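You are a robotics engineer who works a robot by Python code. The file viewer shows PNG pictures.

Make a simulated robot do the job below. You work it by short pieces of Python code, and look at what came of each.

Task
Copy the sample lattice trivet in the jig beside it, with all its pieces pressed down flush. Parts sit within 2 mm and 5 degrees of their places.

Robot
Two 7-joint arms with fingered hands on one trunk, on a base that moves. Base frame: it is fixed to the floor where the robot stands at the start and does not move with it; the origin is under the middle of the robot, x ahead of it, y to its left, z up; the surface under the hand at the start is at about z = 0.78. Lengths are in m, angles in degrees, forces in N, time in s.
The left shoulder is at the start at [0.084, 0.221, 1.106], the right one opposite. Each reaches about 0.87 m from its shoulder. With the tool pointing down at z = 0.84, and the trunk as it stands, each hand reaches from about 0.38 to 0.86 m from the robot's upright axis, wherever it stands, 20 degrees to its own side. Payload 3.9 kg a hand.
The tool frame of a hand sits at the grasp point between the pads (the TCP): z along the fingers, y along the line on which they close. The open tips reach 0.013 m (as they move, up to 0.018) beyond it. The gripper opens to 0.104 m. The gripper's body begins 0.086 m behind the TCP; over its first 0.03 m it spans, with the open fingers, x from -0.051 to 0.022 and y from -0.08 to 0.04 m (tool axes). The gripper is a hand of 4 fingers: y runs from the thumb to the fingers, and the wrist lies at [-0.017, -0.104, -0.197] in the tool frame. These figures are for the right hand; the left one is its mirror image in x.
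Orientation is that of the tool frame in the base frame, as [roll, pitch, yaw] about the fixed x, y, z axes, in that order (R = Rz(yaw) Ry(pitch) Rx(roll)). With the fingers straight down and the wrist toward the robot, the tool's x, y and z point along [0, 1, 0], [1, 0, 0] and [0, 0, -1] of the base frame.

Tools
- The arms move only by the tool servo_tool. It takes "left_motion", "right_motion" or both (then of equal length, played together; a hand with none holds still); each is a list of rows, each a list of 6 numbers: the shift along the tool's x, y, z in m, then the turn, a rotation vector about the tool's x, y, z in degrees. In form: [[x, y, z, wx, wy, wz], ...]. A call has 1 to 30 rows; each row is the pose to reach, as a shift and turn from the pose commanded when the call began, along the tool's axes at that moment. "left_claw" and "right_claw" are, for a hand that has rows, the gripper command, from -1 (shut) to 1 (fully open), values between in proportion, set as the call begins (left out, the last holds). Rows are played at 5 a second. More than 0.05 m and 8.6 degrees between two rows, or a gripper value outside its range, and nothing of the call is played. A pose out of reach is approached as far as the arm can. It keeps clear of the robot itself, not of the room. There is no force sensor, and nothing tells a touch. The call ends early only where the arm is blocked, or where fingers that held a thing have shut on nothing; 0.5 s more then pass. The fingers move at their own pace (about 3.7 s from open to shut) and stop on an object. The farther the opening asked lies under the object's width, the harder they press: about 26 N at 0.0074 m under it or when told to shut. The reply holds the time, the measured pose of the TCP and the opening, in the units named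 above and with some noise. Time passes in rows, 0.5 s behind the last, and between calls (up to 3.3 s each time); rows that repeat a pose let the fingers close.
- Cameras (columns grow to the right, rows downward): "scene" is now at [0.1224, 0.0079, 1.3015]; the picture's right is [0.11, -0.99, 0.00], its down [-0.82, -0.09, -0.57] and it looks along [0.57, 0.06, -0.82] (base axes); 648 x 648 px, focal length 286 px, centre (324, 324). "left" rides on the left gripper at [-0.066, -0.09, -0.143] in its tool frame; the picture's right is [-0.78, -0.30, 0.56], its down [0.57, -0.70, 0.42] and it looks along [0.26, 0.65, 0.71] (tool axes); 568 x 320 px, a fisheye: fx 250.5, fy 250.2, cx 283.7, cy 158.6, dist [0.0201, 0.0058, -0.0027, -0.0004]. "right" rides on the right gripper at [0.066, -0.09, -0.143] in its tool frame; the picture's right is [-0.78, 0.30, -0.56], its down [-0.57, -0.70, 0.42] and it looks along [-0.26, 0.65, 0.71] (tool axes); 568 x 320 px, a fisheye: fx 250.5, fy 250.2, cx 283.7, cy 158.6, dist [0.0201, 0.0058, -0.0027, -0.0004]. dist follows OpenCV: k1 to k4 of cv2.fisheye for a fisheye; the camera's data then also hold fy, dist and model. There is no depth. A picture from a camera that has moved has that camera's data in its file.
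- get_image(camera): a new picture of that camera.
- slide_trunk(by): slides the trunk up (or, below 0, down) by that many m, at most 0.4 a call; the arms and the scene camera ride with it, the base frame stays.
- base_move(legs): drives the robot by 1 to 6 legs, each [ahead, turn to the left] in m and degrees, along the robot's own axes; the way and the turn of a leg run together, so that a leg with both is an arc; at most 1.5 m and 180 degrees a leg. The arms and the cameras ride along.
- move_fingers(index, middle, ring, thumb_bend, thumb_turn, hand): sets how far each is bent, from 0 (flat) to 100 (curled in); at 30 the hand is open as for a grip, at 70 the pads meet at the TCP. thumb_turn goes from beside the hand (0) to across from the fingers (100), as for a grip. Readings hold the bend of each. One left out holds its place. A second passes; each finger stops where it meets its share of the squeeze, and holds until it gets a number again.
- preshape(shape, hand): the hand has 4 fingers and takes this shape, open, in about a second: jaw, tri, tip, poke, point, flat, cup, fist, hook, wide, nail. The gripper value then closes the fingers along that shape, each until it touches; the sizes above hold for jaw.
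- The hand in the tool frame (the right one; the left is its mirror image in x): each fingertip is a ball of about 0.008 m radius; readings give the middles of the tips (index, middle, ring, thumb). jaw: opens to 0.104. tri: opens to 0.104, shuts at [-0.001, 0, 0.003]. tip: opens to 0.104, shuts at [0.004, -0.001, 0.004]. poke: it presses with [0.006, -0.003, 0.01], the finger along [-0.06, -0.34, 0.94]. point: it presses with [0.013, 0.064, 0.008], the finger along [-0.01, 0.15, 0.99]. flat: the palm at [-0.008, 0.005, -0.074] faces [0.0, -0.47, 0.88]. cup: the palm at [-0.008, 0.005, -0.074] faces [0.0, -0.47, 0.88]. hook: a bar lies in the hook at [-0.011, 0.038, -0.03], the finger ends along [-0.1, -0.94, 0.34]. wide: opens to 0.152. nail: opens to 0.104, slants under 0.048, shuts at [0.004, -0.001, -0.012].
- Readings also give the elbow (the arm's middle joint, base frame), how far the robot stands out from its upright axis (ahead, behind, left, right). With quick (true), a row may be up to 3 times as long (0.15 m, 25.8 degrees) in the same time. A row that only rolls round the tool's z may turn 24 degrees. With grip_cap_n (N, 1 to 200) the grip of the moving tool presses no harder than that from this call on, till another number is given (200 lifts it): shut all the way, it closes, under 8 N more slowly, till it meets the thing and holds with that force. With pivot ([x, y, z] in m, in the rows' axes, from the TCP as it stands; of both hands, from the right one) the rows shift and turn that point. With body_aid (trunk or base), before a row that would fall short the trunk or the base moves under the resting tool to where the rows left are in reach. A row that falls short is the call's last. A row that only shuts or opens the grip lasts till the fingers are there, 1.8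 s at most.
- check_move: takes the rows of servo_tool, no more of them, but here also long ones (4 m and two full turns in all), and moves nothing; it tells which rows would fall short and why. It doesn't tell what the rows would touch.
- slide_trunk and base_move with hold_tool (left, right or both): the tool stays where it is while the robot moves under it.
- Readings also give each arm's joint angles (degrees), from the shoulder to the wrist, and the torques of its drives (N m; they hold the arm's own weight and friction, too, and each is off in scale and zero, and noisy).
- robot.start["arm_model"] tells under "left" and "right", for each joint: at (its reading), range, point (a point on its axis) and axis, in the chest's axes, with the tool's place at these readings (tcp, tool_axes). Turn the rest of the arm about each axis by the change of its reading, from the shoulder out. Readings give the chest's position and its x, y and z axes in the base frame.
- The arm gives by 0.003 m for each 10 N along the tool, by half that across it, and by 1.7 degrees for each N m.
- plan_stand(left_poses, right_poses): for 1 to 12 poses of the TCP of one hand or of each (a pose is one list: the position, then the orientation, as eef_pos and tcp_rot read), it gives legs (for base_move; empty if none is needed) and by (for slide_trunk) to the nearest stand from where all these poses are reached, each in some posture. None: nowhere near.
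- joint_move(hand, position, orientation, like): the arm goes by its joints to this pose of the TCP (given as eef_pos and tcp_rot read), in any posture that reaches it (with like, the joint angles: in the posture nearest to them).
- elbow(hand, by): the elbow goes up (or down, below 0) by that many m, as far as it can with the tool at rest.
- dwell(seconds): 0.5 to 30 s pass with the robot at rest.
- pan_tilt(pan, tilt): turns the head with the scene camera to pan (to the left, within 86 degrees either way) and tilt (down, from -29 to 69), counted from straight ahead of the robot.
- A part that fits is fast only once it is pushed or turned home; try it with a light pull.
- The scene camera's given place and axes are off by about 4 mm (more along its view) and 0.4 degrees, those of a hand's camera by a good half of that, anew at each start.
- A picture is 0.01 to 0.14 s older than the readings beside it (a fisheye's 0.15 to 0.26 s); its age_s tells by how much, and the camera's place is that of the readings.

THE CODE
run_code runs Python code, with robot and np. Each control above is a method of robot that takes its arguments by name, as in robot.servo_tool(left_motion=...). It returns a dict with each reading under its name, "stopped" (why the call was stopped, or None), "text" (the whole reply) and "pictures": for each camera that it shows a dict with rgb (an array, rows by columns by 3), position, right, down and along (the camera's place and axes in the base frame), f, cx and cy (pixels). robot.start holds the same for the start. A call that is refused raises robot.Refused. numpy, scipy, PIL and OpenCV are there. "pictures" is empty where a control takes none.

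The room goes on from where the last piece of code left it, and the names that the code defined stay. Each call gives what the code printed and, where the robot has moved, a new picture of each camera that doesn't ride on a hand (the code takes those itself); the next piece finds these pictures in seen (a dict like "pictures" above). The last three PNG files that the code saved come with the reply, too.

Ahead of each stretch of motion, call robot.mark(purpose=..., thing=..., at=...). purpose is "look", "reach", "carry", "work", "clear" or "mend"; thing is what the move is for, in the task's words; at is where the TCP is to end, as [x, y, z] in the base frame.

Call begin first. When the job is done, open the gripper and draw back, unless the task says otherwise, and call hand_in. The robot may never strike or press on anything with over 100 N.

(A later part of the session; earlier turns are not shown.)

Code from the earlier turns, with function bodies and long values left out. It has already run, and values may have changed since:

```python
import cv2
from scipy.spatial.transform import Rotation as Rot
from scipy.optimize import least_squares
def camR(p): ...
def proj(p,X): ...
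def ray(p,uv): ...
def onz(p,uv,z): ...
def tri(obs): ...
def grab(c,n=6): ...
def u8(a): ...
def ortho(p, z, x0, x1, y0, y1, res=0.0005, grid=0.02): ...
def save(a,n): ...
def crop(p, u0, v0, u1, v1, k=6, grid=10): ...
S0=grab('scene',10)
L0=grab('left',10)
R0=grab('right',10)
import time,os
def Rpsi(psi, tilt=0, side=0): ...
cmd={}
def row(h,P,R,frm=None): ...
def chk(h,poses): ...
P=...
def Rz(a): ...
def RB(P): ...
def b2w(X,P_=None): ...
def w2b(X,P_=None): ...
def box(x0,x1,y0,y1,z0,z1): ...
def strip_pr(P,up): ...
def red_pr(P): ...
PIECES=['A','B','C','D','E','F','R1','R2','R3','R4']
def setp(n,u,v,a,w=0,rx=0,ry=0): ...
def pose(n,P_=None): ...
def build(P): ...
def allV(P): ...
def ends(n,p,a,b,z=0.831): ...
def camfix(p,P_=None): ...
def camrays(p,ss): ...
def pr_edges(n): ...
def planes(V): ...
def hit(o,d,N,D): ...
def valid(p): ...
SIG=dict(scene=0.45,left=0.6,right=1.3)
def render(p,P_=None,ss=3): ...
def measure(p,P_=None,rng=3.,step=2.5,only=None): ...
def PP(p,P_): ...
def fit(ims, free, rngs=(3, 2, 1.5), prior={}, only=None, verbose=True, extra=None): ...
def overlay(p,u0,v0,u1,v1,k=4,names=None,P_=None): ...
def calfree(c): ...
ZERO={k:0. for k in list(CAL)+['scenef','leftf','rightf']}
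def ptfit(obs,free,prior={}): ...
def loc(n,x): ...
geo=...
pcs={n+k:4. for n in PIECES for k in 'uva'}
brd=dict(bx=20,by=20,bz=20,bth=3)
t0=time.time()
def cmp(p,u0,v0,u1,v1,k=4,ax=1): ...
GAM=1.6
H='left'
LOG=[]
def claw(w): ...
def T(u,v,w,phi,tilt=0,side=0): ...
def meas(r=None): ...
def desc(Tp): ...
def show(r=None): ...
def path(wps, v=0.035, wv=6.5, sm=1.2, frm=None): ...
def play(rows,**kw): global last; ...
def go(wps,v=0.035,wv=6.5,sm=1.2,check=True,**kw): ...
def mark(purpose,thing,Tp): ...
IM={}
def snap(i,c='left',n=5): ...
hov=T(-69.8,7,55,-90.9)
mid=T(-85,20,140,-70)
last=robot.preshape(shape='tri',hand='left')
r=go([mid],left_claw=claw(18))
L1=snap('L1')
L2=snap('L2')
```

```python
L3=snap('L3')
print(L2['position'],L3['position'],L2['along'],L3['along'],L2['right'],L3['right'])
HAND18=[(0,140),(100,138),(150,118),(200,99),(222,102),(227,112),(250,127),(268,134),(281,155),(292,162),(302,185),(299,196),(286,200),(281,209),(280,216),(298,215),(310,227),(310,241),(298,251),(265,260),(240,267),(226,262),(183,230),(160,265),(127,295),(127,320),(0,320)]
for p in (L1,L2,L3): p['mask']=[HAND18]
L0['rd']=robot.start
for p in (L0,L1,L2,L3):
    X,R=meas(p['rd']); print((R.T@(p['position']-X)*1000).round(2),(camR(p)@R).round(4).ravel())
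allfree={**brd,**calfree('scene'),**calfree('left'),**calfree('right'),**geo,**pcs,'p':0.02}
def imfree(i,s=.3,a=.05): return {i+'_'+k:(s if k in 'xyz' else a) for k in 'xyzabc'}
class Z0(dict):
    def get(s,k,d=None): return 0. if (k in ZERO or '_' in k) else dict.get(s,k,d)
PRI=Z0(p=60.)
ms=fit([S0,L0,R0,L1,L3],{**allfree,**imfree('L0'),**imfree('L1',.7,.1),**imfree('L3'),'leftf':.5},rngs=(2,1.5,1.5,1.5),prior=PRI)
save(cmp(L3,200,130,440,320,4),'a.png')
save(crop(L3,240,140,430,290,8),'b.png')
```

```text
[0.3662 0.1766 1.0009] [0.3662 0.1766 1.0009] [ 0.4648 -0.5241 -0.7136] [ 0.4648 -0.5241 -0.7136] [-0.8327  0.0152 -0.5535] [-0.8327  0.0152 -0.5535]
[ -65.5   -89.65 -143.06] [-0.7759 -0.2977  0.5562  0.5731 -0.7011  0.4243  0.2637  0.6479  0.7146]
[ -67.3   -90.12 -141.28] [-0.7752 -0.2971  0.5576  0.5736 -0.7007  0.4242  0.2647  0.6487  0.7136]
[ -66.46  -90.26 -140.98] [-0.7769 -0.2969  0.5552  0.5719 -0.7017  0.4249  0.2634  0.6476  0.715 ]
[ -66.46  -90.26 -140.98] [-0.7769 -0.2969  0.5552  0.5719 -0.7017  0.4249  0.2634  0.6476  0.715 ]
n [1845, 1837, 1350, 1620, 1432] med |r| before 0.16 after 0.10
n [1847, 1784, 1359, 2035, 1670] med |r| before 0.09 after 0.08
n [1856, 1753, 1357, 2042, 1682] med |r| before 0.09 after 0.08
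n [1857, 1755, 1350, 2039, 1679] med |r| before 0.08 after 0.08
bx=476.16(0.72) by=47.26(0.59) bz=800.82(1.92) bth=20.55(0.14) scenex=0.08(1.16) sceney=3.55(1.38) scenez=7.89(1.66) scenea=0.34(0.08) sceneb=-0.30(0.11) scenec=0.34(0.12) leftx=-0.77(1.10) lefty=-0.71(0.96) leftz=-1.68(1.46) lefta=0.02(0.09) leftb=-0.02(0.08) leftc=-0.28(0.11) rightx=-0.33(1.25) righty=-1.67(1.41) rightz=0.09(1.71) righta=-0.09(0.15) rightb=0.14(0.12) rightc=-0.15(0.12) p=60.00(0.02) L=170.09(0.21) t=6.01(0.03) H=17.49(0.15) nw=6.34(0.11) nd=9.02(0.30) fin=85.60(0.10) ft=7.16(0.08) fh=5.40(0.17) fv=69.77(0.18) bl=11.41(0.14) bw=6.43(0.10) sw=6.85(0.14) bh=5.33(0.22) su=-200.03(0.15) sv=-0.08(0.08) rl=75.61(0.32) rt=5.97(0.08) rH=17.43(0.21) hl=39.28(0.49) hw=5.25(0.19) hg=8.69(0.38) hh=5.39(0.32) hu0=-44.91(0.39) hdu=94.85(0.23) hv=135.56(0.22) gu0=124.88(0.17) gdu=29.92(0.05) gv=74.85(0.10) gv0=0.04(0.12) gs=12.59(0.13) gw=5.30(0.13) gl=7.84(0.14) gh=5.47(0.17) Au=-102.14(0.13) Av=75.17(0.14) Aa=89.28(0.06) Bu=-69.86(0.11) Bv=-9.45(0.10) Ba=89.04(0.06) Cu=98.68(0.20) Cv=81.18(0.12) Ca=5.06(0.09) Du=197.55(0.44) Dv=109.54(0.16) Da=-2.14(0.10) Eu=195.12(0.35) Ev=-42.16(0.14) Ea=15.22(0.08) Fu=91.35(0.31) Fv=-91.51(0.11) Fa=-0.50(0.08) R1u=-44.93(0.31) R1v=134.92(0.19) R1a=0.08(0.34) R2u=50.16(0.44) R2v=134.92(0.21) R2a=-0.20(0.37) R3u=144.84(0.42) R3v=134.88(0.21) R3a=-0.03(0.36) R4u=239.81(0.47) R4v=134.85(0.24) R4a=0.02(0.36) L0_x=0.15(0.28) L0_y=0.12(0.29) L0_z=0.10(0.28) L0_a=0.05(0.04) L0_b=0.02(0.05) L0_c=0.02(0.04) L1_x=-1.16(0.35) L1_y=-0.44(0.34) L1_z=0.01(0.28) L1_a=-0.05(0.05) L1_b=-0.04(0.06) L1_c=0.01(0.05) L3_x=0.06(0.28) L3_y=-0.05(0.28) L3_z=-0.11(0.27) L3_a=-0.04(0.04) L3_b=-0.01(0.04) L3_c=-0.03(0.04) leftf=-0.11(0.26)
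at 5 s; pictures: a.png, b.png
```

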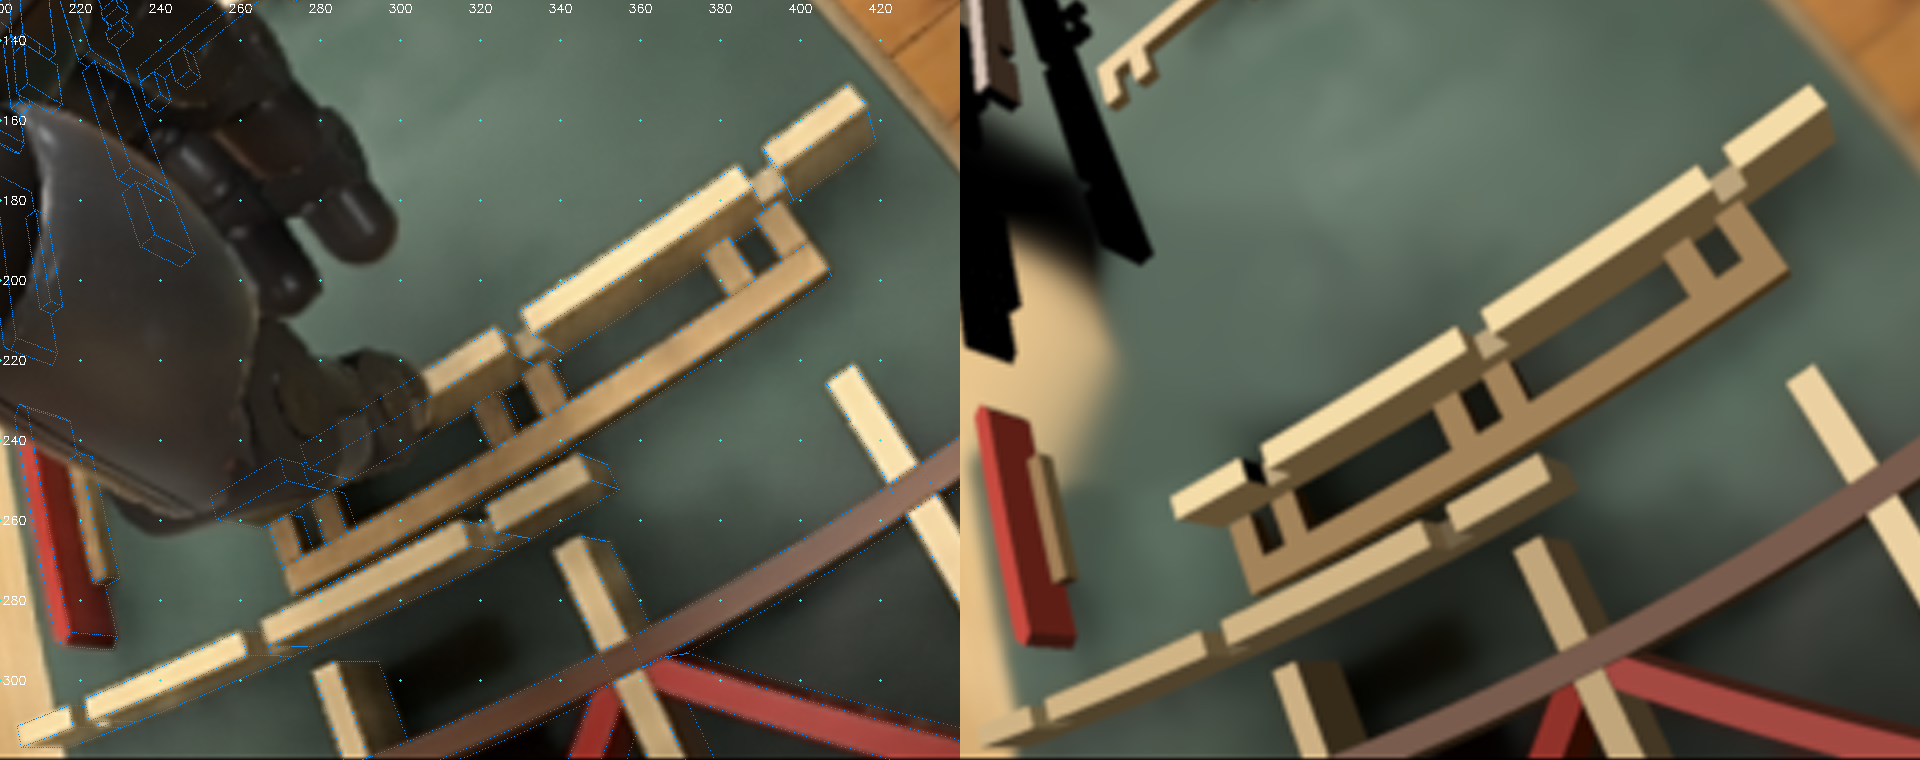

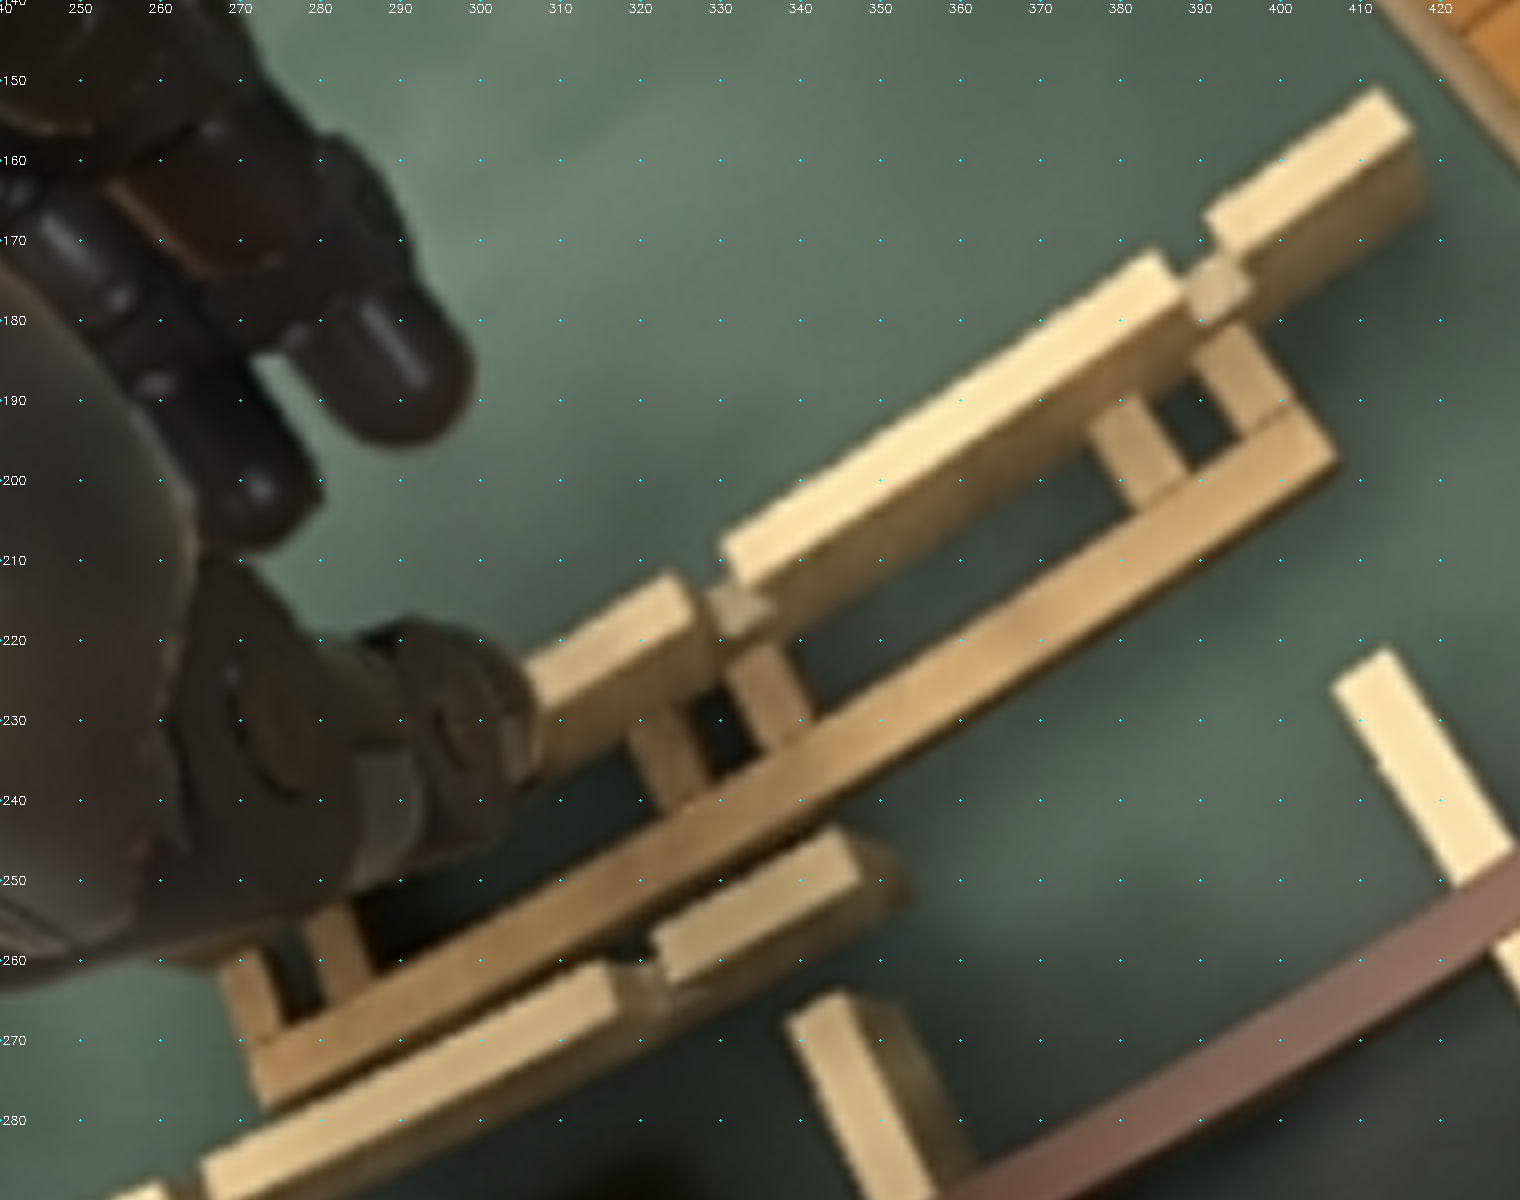

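```python
c=robot.check_move(left_motion=[[0,0,0,0,0,0]]); print(c)
g=robot.get_image(camera='left'); print(g['taken'],g['text'])
last=robot.dwell(seconds=0.5); show()
L4=snap('L4'); L4['mask']=[HAND18]
for p in (L3,L4):
    X,R=meas(p['rd']); print(p['position'],(R.T@(p['position']-X)*1000).round(2),(camR(p)@R).round(4).ravel())
print(np.abs(L4['rgb']-L3['rgb']).mean(),np.abs(L2['rgb']-L3['rgb']).mean())
ms=fit([L4],imfree('L4',2,.3),prior=PRI)
def tipdraw(p,u0=250,v0=160,u1=330,v1=260,k=10,rad=8):
    o=crop(dict(rgb=255*(p['rgb']/255)**.6),u0,v0,u1,v1,k); X,R=meas(p['rd']); q=camfix(p)
    for t in p['rd']['left_fingertips']:
        W=X+R@np.array(t); uv=proj(q,W); rr=q['f']*rad/1000/np.linalg.norm(W-q['position']); print(uv.round(1),round(rr,1),end='; ')
        c=tuple(int(x) for x in (uv-[u0,v0])*k); cv2.circle(o,c,int(rr*k),(255,0,0),1); cv2.circle(o,c,2,(255,0,0),-1)
    print(); return o
save(tipdraw(L4),'a.png')
```

```text
{'stopped': None, 'text': 'every row is in reach\nleft fingertips at the last pose, as now bent (base frame): [[0.456, 0.096, 0.854], [0.474, 0.102, 0.854], [0.484, 0.131, 0.912], [0.452, 0.131, 0.855]]', 'every row is in reach': '', 'left fingertips at the last pose, as now bent (base frame)': [[0.456, 0.096, 0.854], [0.474, 0.102, 0.854], [0.484, 0.131, 0.912], [0.452, 0.131, 0.855]], 'pictures': {}}
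 taken
t 5.8 stopped None | cmd [-69.35   6.85  55.67 -90.88  -0.     0.  ] meas [-67.94   7.46  58.98 -90.85  -0.2   -0.2 ] grip 0.0183
   tips [[-8.1, 16.8, 3.8], [11.5, 16.7, 4.2], [30.5, -7.0, -54.8], [-1.1, -16.8, 2.7]] bend [63.0, 63.0, 95.0, 63.0, 100.0] q [26.8, 64.3, -30.0, 132.5, 79.2, -66.0, -10.6] tq [11.39, 4.1, 7.09, 1.09, -0.51, 0.81, 0.21] chest [-0.0008, -0.0006, 1.1014]
[0.3662 0.1766 1.0009] [ -66.46  -90.26 -140.98] [-0.7769 -0.2969  0.5552  0.5719 -0.7017  0.4249  0.2634  0.6476  0.715 ]
[0.3666 0.1766 1.0007] [ -66.5   -90.16 -140.98] [-0.7771 -0.2965  0.5552  0.5713 -0.7025  0.4244  0.2642  0.647   0.7153]
2.4814365 1.3097414
n [1510] med |r| before 0.37 after 0.12
n [1671] med |r| before 0.10 after 0.09
n [1668] med |r| before 0.09 after 0.09
L4_x=0.88(0.20) L4_y=-0.67(0.12) L4_z=-0.33(0.08) L4_a=-0.03(0.03) L4_b=0.01(0.04) L4_c=0.01(0.03)
[287.9 186.2] 10.5; [268.9 199.8] 10.1; [197.4 216.8] 12.8; [294.2 227.9] 11.4;
at 6 s; pictures: scene, a.png
```

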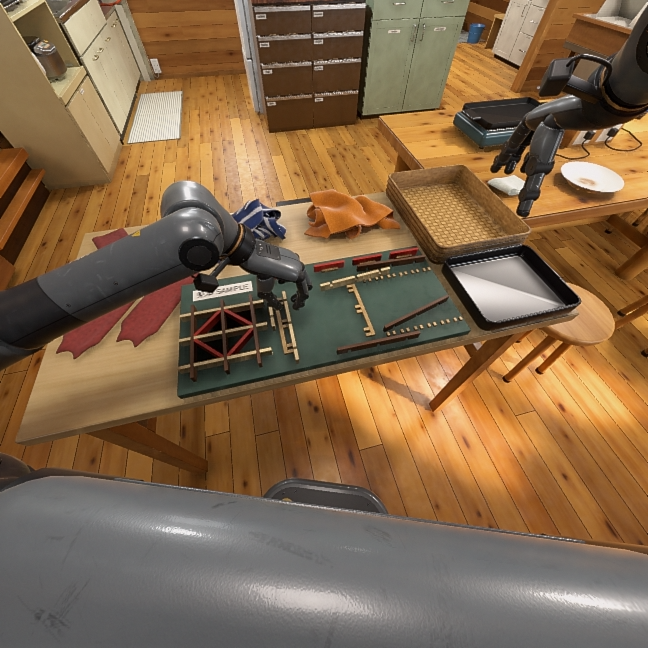

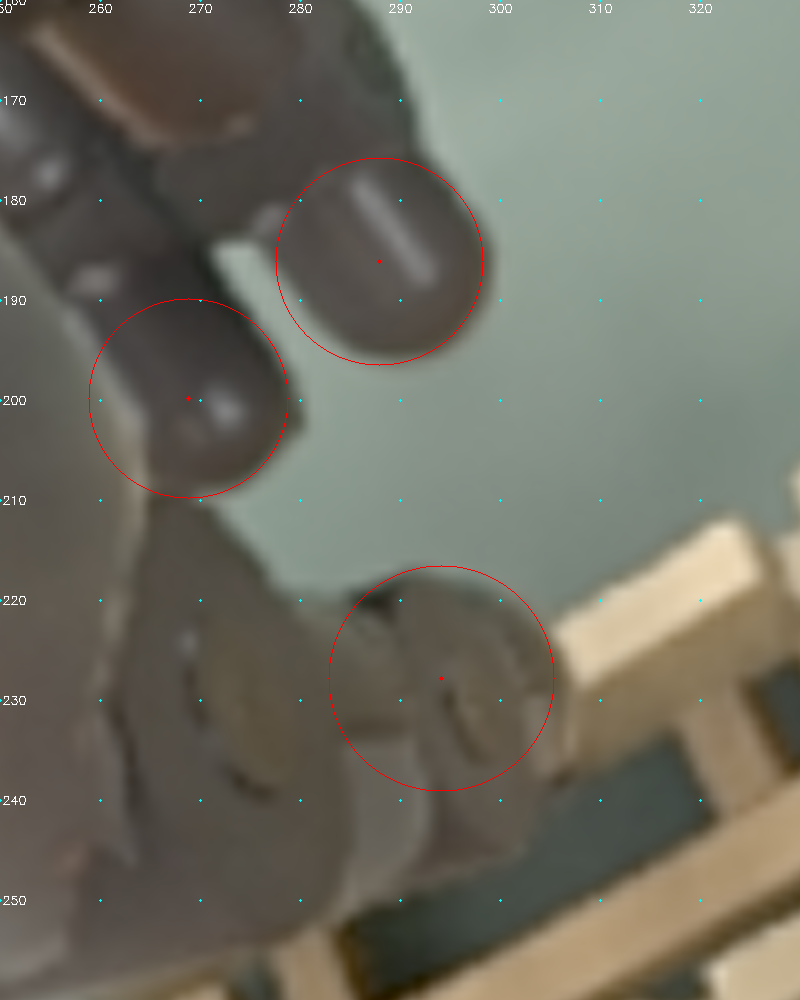

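```python
CT=np.array([-.066,-.090,-.143]); RCT=camR(dict(right=[-0.7762,-0.2970,0.5560],down=[0.5725,-0.7015,0.4245],along=[0.2640,0.6478,0.7146]))
def tcp_of(p):
    R=camR(p).T@RCT; return p['position']-R@CT,R
def tcp_img(p):
    Q=dict(P); Q.update({'left'+k:0. for k in 'xyzabc'}); return tcp_of(camfix(p,Q))
ms=fit([S0,L0,R0,L1,L4],{**allfree,**imfree('L0',.2,.05),**imfree('L1',1.2,.15),**imfree('L4',.2,.05)},rngs=(1.5,1.5,1.5),prior=PRI)
print('cmd',desc(cmd[H]),'cam',desc(tcp_of(L4)),'img',desc(tcp_img(L4)),'read',desc(meas()))
def tipdraw(p,u0=250,v0=160,u1=330,v1=260,k=10,rad=8):
    o=crop(dict(rgb=255*(p['rgb']/255)**.6),u0,v0,u1,v1,k); X,R=tcp_img(p); q=camfix(p)
    for t in p['rd']['left_fingertips']:
        W=X+R@np.array(t); uv=proj(q,W); rr=q['f']*rad/1000/np.linalg.norm(W-q['position'])
        c=tuple(int(x) for x in (uv-[u0,v0])*k); cv2.circle(o,c,int(rr*k),(255,0,0),1); cv2.circle(o,c,2,(255,0,0),-1)
    return o
S1=snap('S1','scene')
X,R=tcp_img(L4); o=crop(dict(rgb=255*(S1['rgb']/255)**.6),250,260,330,340,12)
for t in last['left_fingertips']:
    W=X+R@np.array(t); uv=proj(camfix(S1),W); cv2.circle(o,tuple(int(x) for x in (uv-[250,260])*12),int(12*286.5*.008/np.linalg.norm(W-S1['position'])),(255,0,0),1)
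save(tipdraw(L4),'a.png'); save(o,'b.png'); save(tipdraw(L0,230,110,350,320,5),'c.png')
```

```text
n [1857, 1751, 1350, 2038, 1667] med |r| before 0.08 after 0.08
n [1858, 1749, 1364, 2039, 1666] med |r| before 0.08 after 0.08
n [1860, 1752, 1374, 2044, 1665] med |r| before 0.08 after 0.08
bx=477.00(0.68) by=46.83(0.54) bz=800.37(1.92) bth=20.53(0.15) scenex=0.48(1.14) sceney=3.11(1.37) scenez=8.45(1.65) scenea=0.34(0.08) sceneb=-0.32(0.11) scenec=0.33(0.12) leftx=-0.42(1.08) lefty=-1.25(0.93) leftz=-1.11(1.42) lefta=0.02(0.09) leftb=-0.01(0.08) leftc=-0.26(0.11) rightx=0.15(1.23) righty=-1.81(1.40) rightz=0.75(1.69) righta=-0.10(0.15) rightb=0.11(0.12) rightc=-0.17(0.12) p=60.00(0.02) L=170.11(0.21) t=6.03(0.03) H=17.63(0.15) nw=6.37(0.11) nd=9.03(0.31) fin=85.61(0.10) ft=7.18(0.08) fh=5.57(0.17) fv=69.77(0.18) bl=11.39(0.14) bw=6.45(0.10) sw=6.84(0.14) bh=5.51(0.21) su=-200.03(0.15) sv=-0.08(0.08) rl=75.68(0.31) rt=5.96(0.08) rH=17.57(0.21) hl=39.41(0.49) hw=5.39(0.19) hg=8.97(0.37) hh=5.52(0.32) hu0=-44.95(0.39) hdu=94.91(0.23) hv=135.86(0.22) gu0=124.97(0.17) gdu=29.91(0.05) gv=74.88(0.10) gv0=0.06(0.12) gs=12.60(0.13) gw=5.45(0.13) gl=7.81(0.14) gh=5.66(0.17) Au=-102.14(0.13) Av=75.20(0.14) Aa=89.29(0.06) Bu=-69.84(0.11) Bv=-9.42(0.10) Ba=89.03(0.06) Cu=98.72(0.20) Cv=81.24(0.12) Ca=5.06(0.09) Du=197.67(0.44) Dv=109.63(0.16) Da=-2.12(0.10) Eu=195.23(0.35) Ev=-42.16(0.14) Ea=15.22(0.08) Fu=91.44(0.30) Fv=-91.51(0.11) Fa=-0.51(0.08) R1u=-44.88(0.30) R1v=134.94(0.18) R1a=0.07(0.34) R2u=50.18(0.44) R2v=134.95(0.21) R2a=-0.22(0.37) R3u=144.96(0.43) R3v=134.94(0.21) R3a=-0.05(0.36) R4u=239.96(0.47) R4v=134.93(0.24) R4a=0.01(0.36) L0_x=0.06(0.19) L0_y=0.05(0.20) L0_z=0.06(0.19) L0_a=0.04(0.04) L0_b=0.01(0.05) L0_c=0.01(0.04) L1_x=-2.06(0.37) L1_y=-0.09(0.34) L1_z=0.34(0.24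) L1_a=-0.06(0.05) L1_b=-0.08(0.07) L1_c=0.00(0.05) L4_x=-0.01(0.19) L4_y=-0.06(0.19) L4_z=-0.07(0.19) L4_a=-0.03(0.04) L4_b=-0.01(0.04) L4_c=-0.02(0.04)
cmd [-70.05   6.2   56.13 -90.87  -0.     0.  ] cam [-68.99   6.3   57.3  -90.76  -0.16  -0.25] img [-68.91   6.19  57.4  -90.8   -0.18  -0.25] read [-68.64   6.8   59.43 -90.83  -0.2   -0.2 ]
at 6 s; pictures: a.png, b.png, c.png
```

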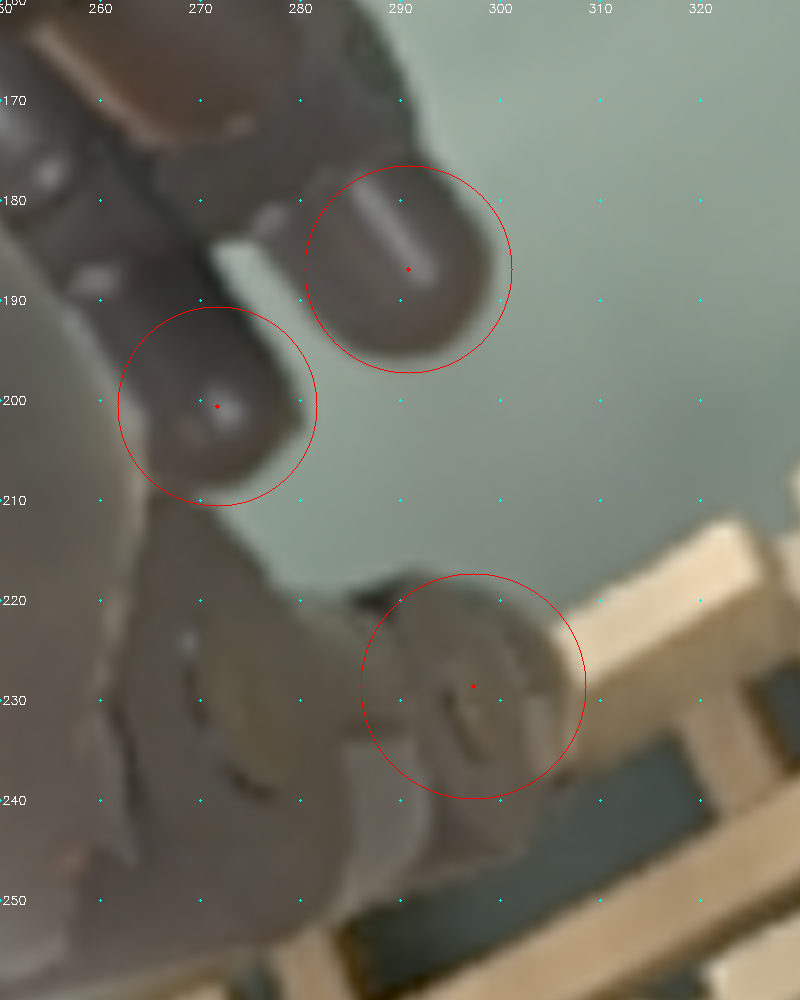

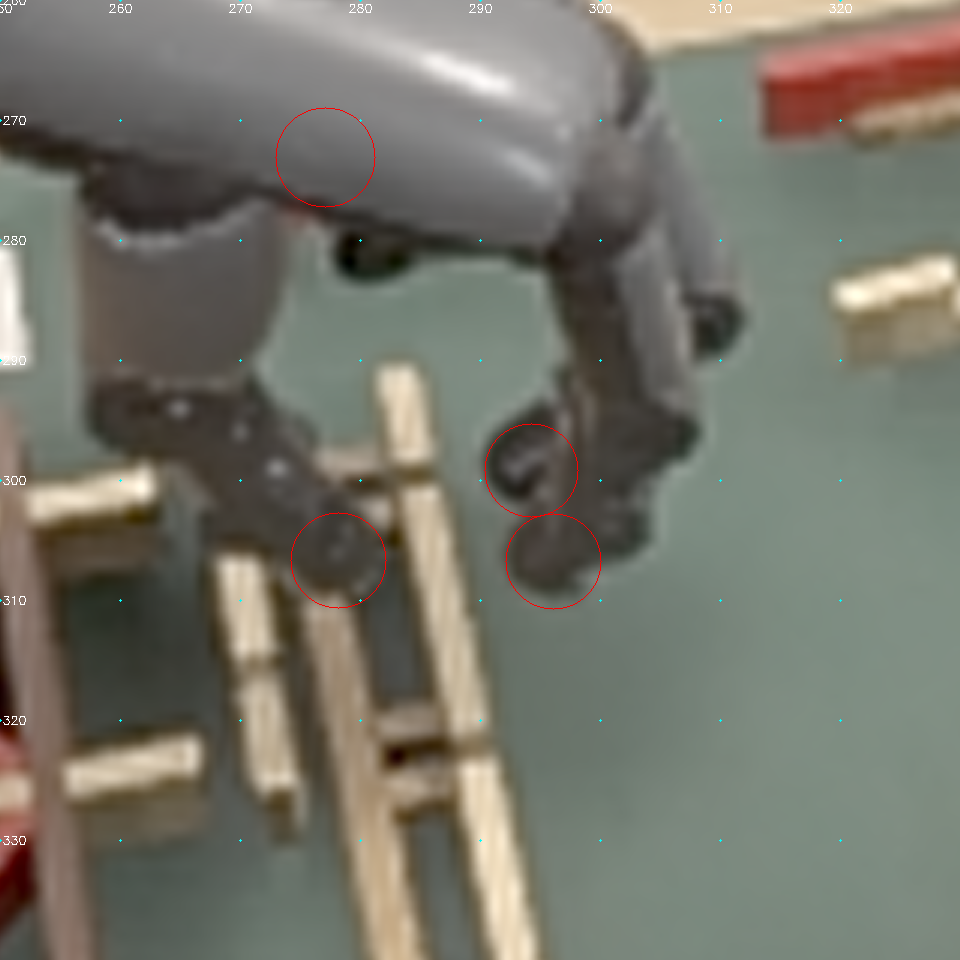

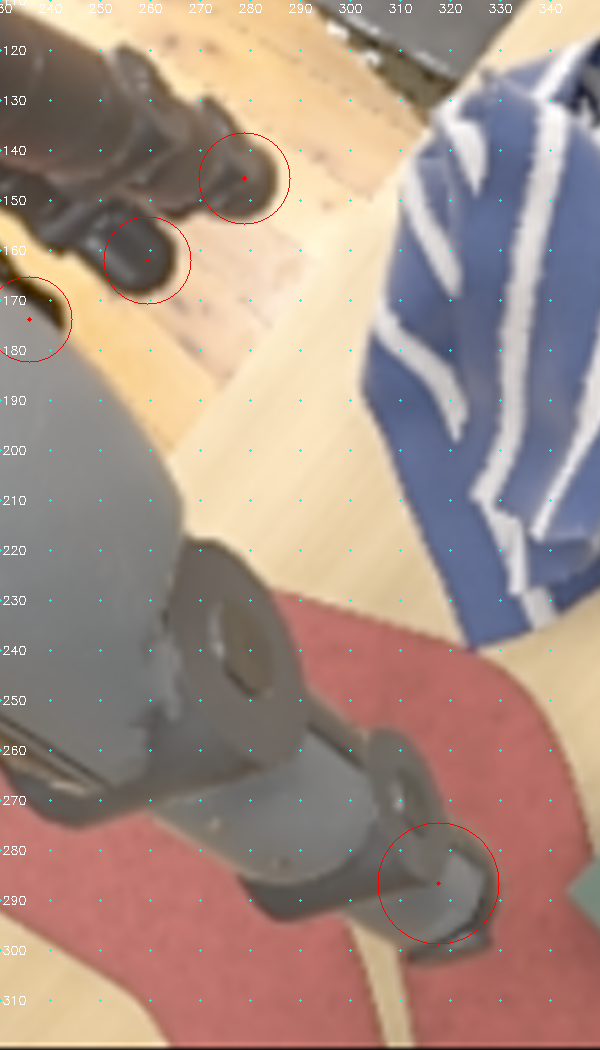

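```python
d=RCT@np.array([0,0,1.7])
for k,x in zip('xyz',d): P['left'+k]+=x
P['bz']-=1.7
for c,p in (('scene',S0),('right',R0)):
    for k,x in zip('xyz',camR(p)@np.array([0,0,-1.7])): P[c+k]+=x
def along(n,x,w,k=0):
    # TCP pose with the piece's centre at tool x (mm); k picks the half turn
    phi=P[n+'a']+180*k; ex=-np.array([np.cos(np.radians(phi)),np.sin(np.radians(phi))])
    c=np.array([P[n+'u'],P[n+'v']])-x*ex
    return c[0],c[1],w,phi
def corr(Tp,p,g=1.):
    # command that gives actual pose Tp, from the error seen in picture p
    Xa,Ra=tcp_img(p); Xc,Rc=p['cmd']
    return Tp[0]-g*(Xa-Xc),Rot.from_rotvec(g*Rot.from_matrix(Rc@Ra.T).as_rotvec()).as_matrix()@Tp[1]
def up(Tp,mm): return Tp[0]+[0,0,mm/1000],Tp[1]
gB=along('B',20,17.2,-1); print(gB)
Tg=corr(T(*gB),L4,.7)
mark('reach','light strip',Tg)
go([up(Tg,20)+(0.02,),up(Tg,2)+(0.01,),Tg+(0.002,)])
def look(i,mask,free={},rngs=(3,2,1.5),over=None):
    p=snap(i); p['mask']=[mask]
    fit([p],{**imfree(i,1.5,.2),**free},rngs=rngs,prior=PRI)
    print('cmd',desc(cmd[H]),'cam',desc(tcp_of(p)),'img',desc(tcp_img(p)))
    return p
L5=look('L5',HAND18,{'Bu':2,'Bv':2,'Ba':2})
save(overlay(L5,170,90,440,320,5),'a.png')
```

```text
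(np.float64(-70.17840118898621), np.float64(-29.41772529624982), 17.2, -90.97459512173788)
t 7.5 stopped None | cmd [-70.98 -29.41  16.31 -91.02   0.12   0.17] meas [-70.2  -29.56  19.63 -90.73   0.3    0.5 ] grip 0.0183
   tips [[-8.1, 16.8, 3.8], [11.5, 16.7, 4.2], [30.5, -7.0, -54.8], [-1.1, -16.8, 2.7]] bend [63.0, 63.0, 95.0, 63.0, 100.0] q [20.4, 64.3, -34.9, 137.6, 68.8, -61.7, -7.6] tq [9.05, 4.52, 5.65, 1.97, -0.42, 0.49, 0.26] chest [-0.001, -0.0006, 1.1014]
n [1062] med |r| before 0.70 after 0.15
n [1346] med |r| before 0.11 after 0.10
n [1330] med |r| before 0.10 after 0.10
L5_x=-0.93(0.17) L5_y=-1.39(0.13) L5_z=-0.56(0.11) L5_a=-0.03(0.03) L5_b=-0.15(0.04) L5_c=0.10(0.03) Bu=-69.83(0.13) Bv=-9.41(0.12) Ba=89.03(0.11)
cmd [-70.98 -29.41  16.31 -91.02   0.12   0.17] cam [-70.82 -30.4   16.81 -90.75   0.16   0.54] img [-70.01 -31.11  18.04 -90.76   0.2    0.36]
at 8 s; pictures: scene, a.png
```

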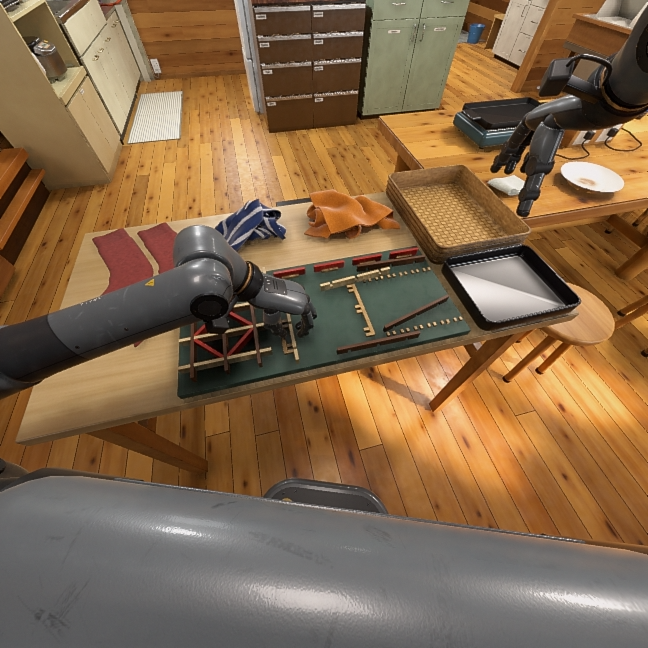

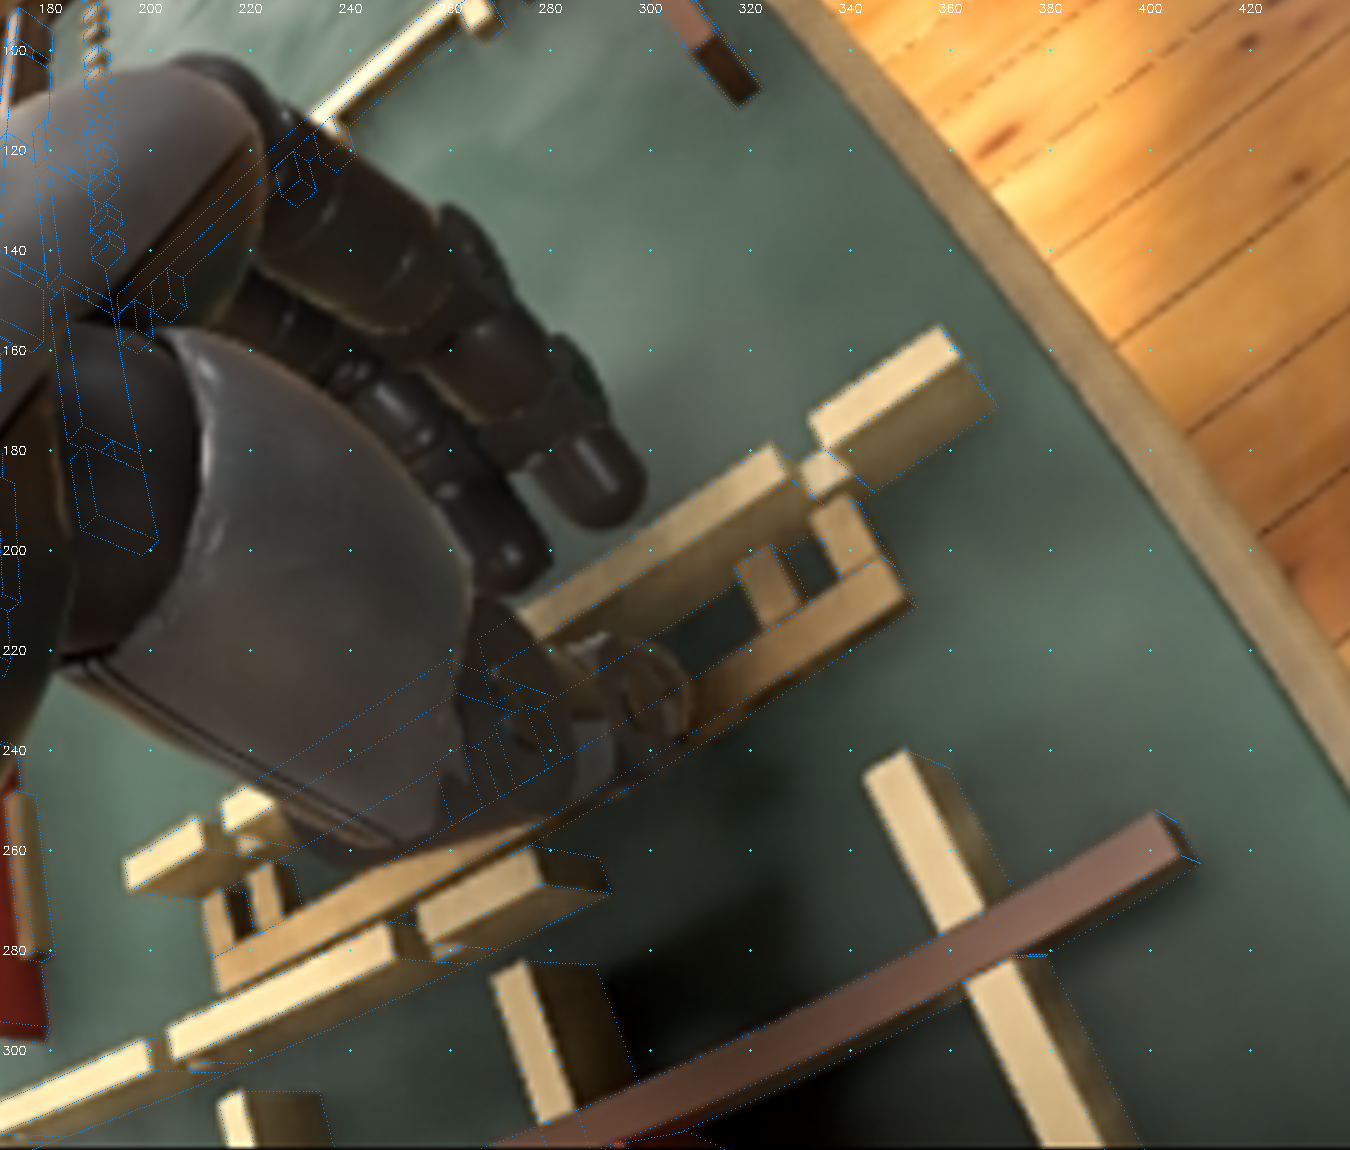

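```python
play([[0,0,0,0,0,0]],left_claw=-1,grip_cap_n=7.5)
HAND6=[(0,140),(100,138),(150,118),(200,99),(222,102),(227,112),(250,128),(268,137),(281,160),(292,167),(301,190),(299,202),(292,207),(303,211),(309,222),(307,236),(296,246),(265,257),(240,264),(226,259),(183,228),(160,265),(127,295),(127,320),(0,320)]
def six(n,s=3): return {n+k:s for k in ('u','v','a','w','rx','ry')}
L6=look('L6',HAND6,six('B'))
save(overlay(L6,170,90,440,320,5),'a.png');save(tipdraw(L6),'b.png')
```

```text
t 9.0 stopped None | cmd [-70.98 -29.41  16.31 -91.02   0.12   0.17] meas [-69.57 -29.9   17.63 -90.93   0.3    0.3 ] grip 0.002
   tips [[-7.4, 9.1, 3.9], [10.6, 7.5, 4.2], [29.7, -6.7, -58.3], [-0.5, -9.8, 2.8]] bend [69.0, 70.0, 98.0, 69.0, 100.0] q [20.3, 64.3, -34.9, 137.6, 68.8, -61.7, -7.7] tq [8.79, 4.23, 6.34, 1.83, -0.5, 0.63, 0.24] chest [-0.0008, -0.0007, 1.1013]
n [1238] med |r| before 0.50 after 0.16
n [1370] med |r| before 0.11 after 0.11
n [1366] med |r| before 0.11 after 0.10
L6_x=-0.48(0.16) L6_y=-0.05(0.13) L6_z=1.37(0.11) L6_a=0.07(0.03) L6_b=-0.12(0.04) L6_c=0.01(0.03) Bu=-70.78(0.40) Bv=-9.21(0.25) Ba=90.10(0.25) Bw=-0.07(0.59) Brx=-0.97(0.82) Bry=-0.14(0.40)
cmd [-70.98 -29.41  16.31 -91.02   0.12   0.17] cam [-70.86 -32.    18.09 -90.79   0.14   0.42] img [-70.08 -31.47  17.14 -90.8    0.26   0.35]
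at 9 s; pictures: scene, a.png, b.png
```

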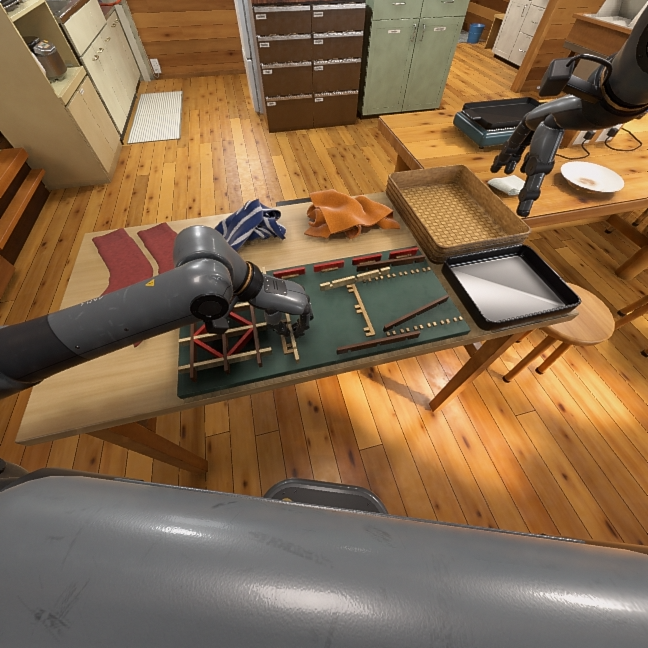

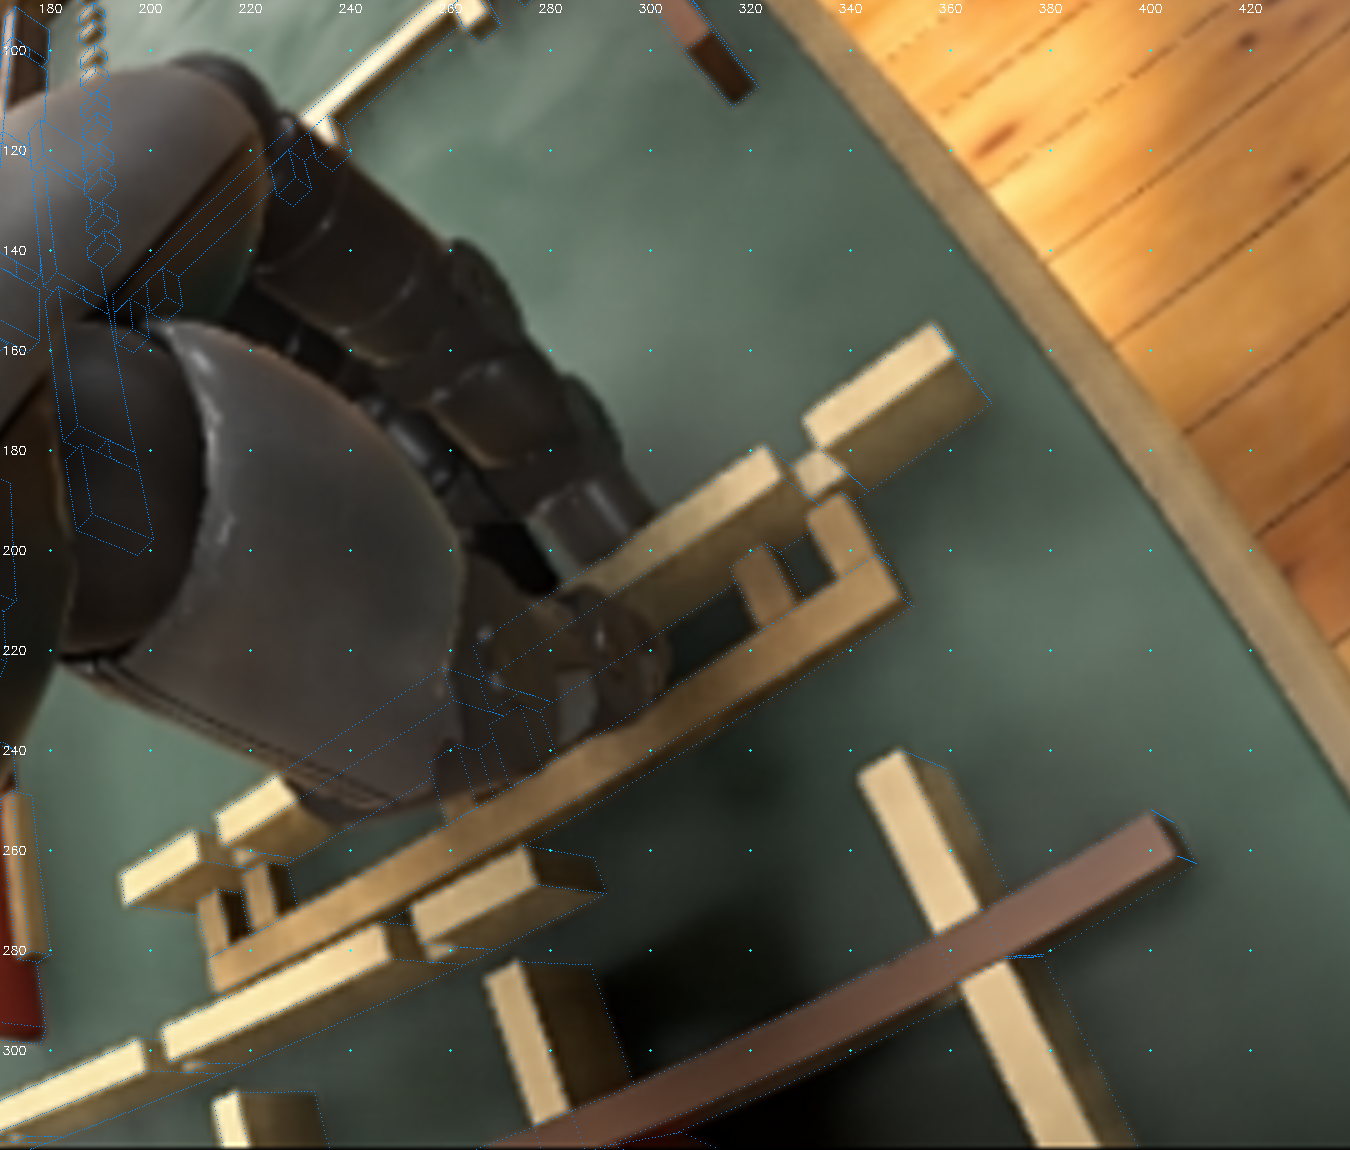

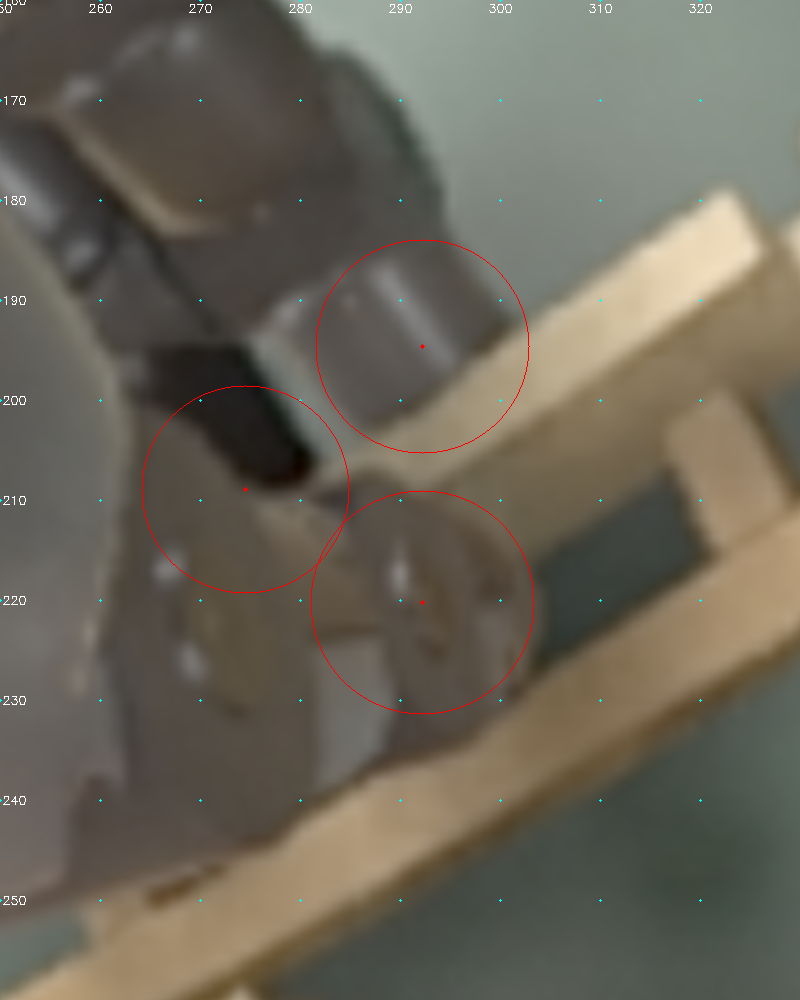

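```python
def pw(n,P_=None):
    R,t=pose(n,P_); return b2w(t),RB(P)@R
def mul(A,B): return A[0]+A[1]@B[0],A[1]@B[1]
def inv(A): return -A[1].T@A[0],A[1].T
def setpw(n,Tp):
    t=w2b(Tp[0]); e=Rot.from_matrix(RB(P).T@Tp[1]).as_euler('xyz',degrees=True); setp(n,t[0],t[1],e[2],t[2],e[0],e[1])
def PT(u,v,w,a): return b2w([u,v,w]),RB(P)@Rz(a)
def pdesc(n): return n+' '+' '.join('%s=%.2f'%(k,P[n+k]) for k in ('u','v','w','a','rx','ry'))
def freeze(*ps):
    for p in ps: p['over']={n+k:P[n+k] for n in PIECES for k in ('u','v','a','w','rx','ry')}
def grasped(n,p):
    global hold
    P[n+'w']=0;P[n+'ry']=0
    fit([p],{**imfree(p['id'],1.5,.2),n+'u':2,n+'v':2,n+'a':3,n+'rx':2},rngs=(1.5,1.5),prior=PRI,verbose=False)
    hold=mul(inv(tcp_img(p)),pw(n)); print(pdesc(n),'| in hand',(hold[0]*1000).round(2),Rot.from_matrix(hold[1]).as_euler('xyz',degrees=True).round(2)); freeze(p)
keep=dict(P); setp('B',-69.84,-9.42,89.03); freeze(S0,L0,R0,L1,L4,L5,S1); P.update(keep)
grasped('B',L6)
def toolfor(u,v,w,a,level=True):
    X,R=mul(PT(u,v,w,a),inv(hold))
    if level:
        R=Rpsi(P['bth']+desc((X,R))[3]); X=b2w([u,v,w])-R@hold[0]
    return X,R
def lookheld(i,n,mask=None,sw=.3,rngs=(3,2,1.5,1.5),free={}):
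    global hold
    p=snap(i); p['mask']=[mask or HAND6]
    setpw(n,mul(tcp_of(p),hold)); p['skip']=(n,)
    fit([p],imfree(i,1.5,.2),rngs=(3,2),prior=PRI,verbose=False); del p['skip']
    setpw(n,mul(tcp_img(p),hold)); print('expected',pdesc(n))
    fit([p],{**imfree(i,1.5,.2),n+'u':2,n+'v':2,n+'a':3,n+'w':sw,n+'rx':1.5,n+'ry':sw,**free},rngs=rngs,prior=PRI)
    hold=mul(inv(tcp_img(p)),pw(n)); freeze(p)
    print('cmd',desc(cmd[H]),'cam',desc(tcp_of(p)),'img',desc(tcp_img(p)))
    print(pdesc(n),'| in hand',(hold[0]*1000).round(2),Rot.from_matrix(hold[1]).as_euler('xyz',degrees=True).round(2))
    return p
Th=toolfor(0,0,11,180); print(desc(Th))
mark('carry','light strip',toolfor(0,0,0,180))
c0=cmd[H]
go([up(c0,16)+(0.008,),up(c0,36)+(0.015,),up(Th,22),up(Th,2)+(0.012,),Th+(0.0015,)])
L7=lookheld('L7','B')
save(overlay(L7,140,90,440,320,5),'a.png')
```

```text
B u=-70.83 v=-9.25 w=0.00 a=90.03 rx=-1.00 ry=0.00 | in hand [22.09 -0.97 17.27] [178.75  -0.35  -0.82]
[22.11  0.66 28.27 -0.82  0.    0.  ]
t 14.1 stopped None | cmd [22.11  0.66 28.27 -0.82  0.   -0.  ] meas [19.7  -0.23 30.03 -0.93  0.2   0.1 ] grip 0.0
   tips [[-7.4, 4.9, 4.1], [11.1, 5.1, 4.0], [29.8, -6.9, -54.7], [0.3, -8.0, 2.8]] bend [70.0, 71.0, 95.0, 70.0, 100.0] q [36.3, 27.1, -57.8, 121.3, 8.9, -111.6, 87.3] tq [11.46, -3.39, 5.43, 2.53, -0.76, -0.02, 0.15] chest [-0.001, -0.0007, 1.1014]
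expected B u=-2.15 v=-0.03 w=11.43 a=179.94 rx=-1.04 ry=0.16
n [2103] med |r| before 0.14 after 0.14
n [2101] med |r| before 0.14 after 0.14
n [2096] med |r| before 0.14 after 0.14
n [2096] med |r| before 0.14 after 0.14
L7_x=-0.37(0.15) L7_y=-0.08(0.11) L7_z=1.16(0.04) L7_a=0.06(0.03) L7_b=-0.05(0.04) L7_c=0.05(0.01) Bu=-1.68(0.26) Bv=-1.32(0.47) Ba=180.50(0.28) Bw=11.37(0.28) Brx=-0.88(1.28) Bry=0.22(0.26)
cmd [22.11  0.66 28.27 -0.82  0.   -0.  ] cam [20.52 -0.04 29.36 -0.92  0.15  0.23] img [20.02  0.68 28.62 -0.87  0.22  0.19]
B u=-1.68 v=-1.32 w=11.37 a=180.50 rx=-0.88 ry=0.22 | in hand [21.61 -2.27 17.33] [178.91  -0.41  -1.37]
at 14 s; pictures: scene, a.png
```

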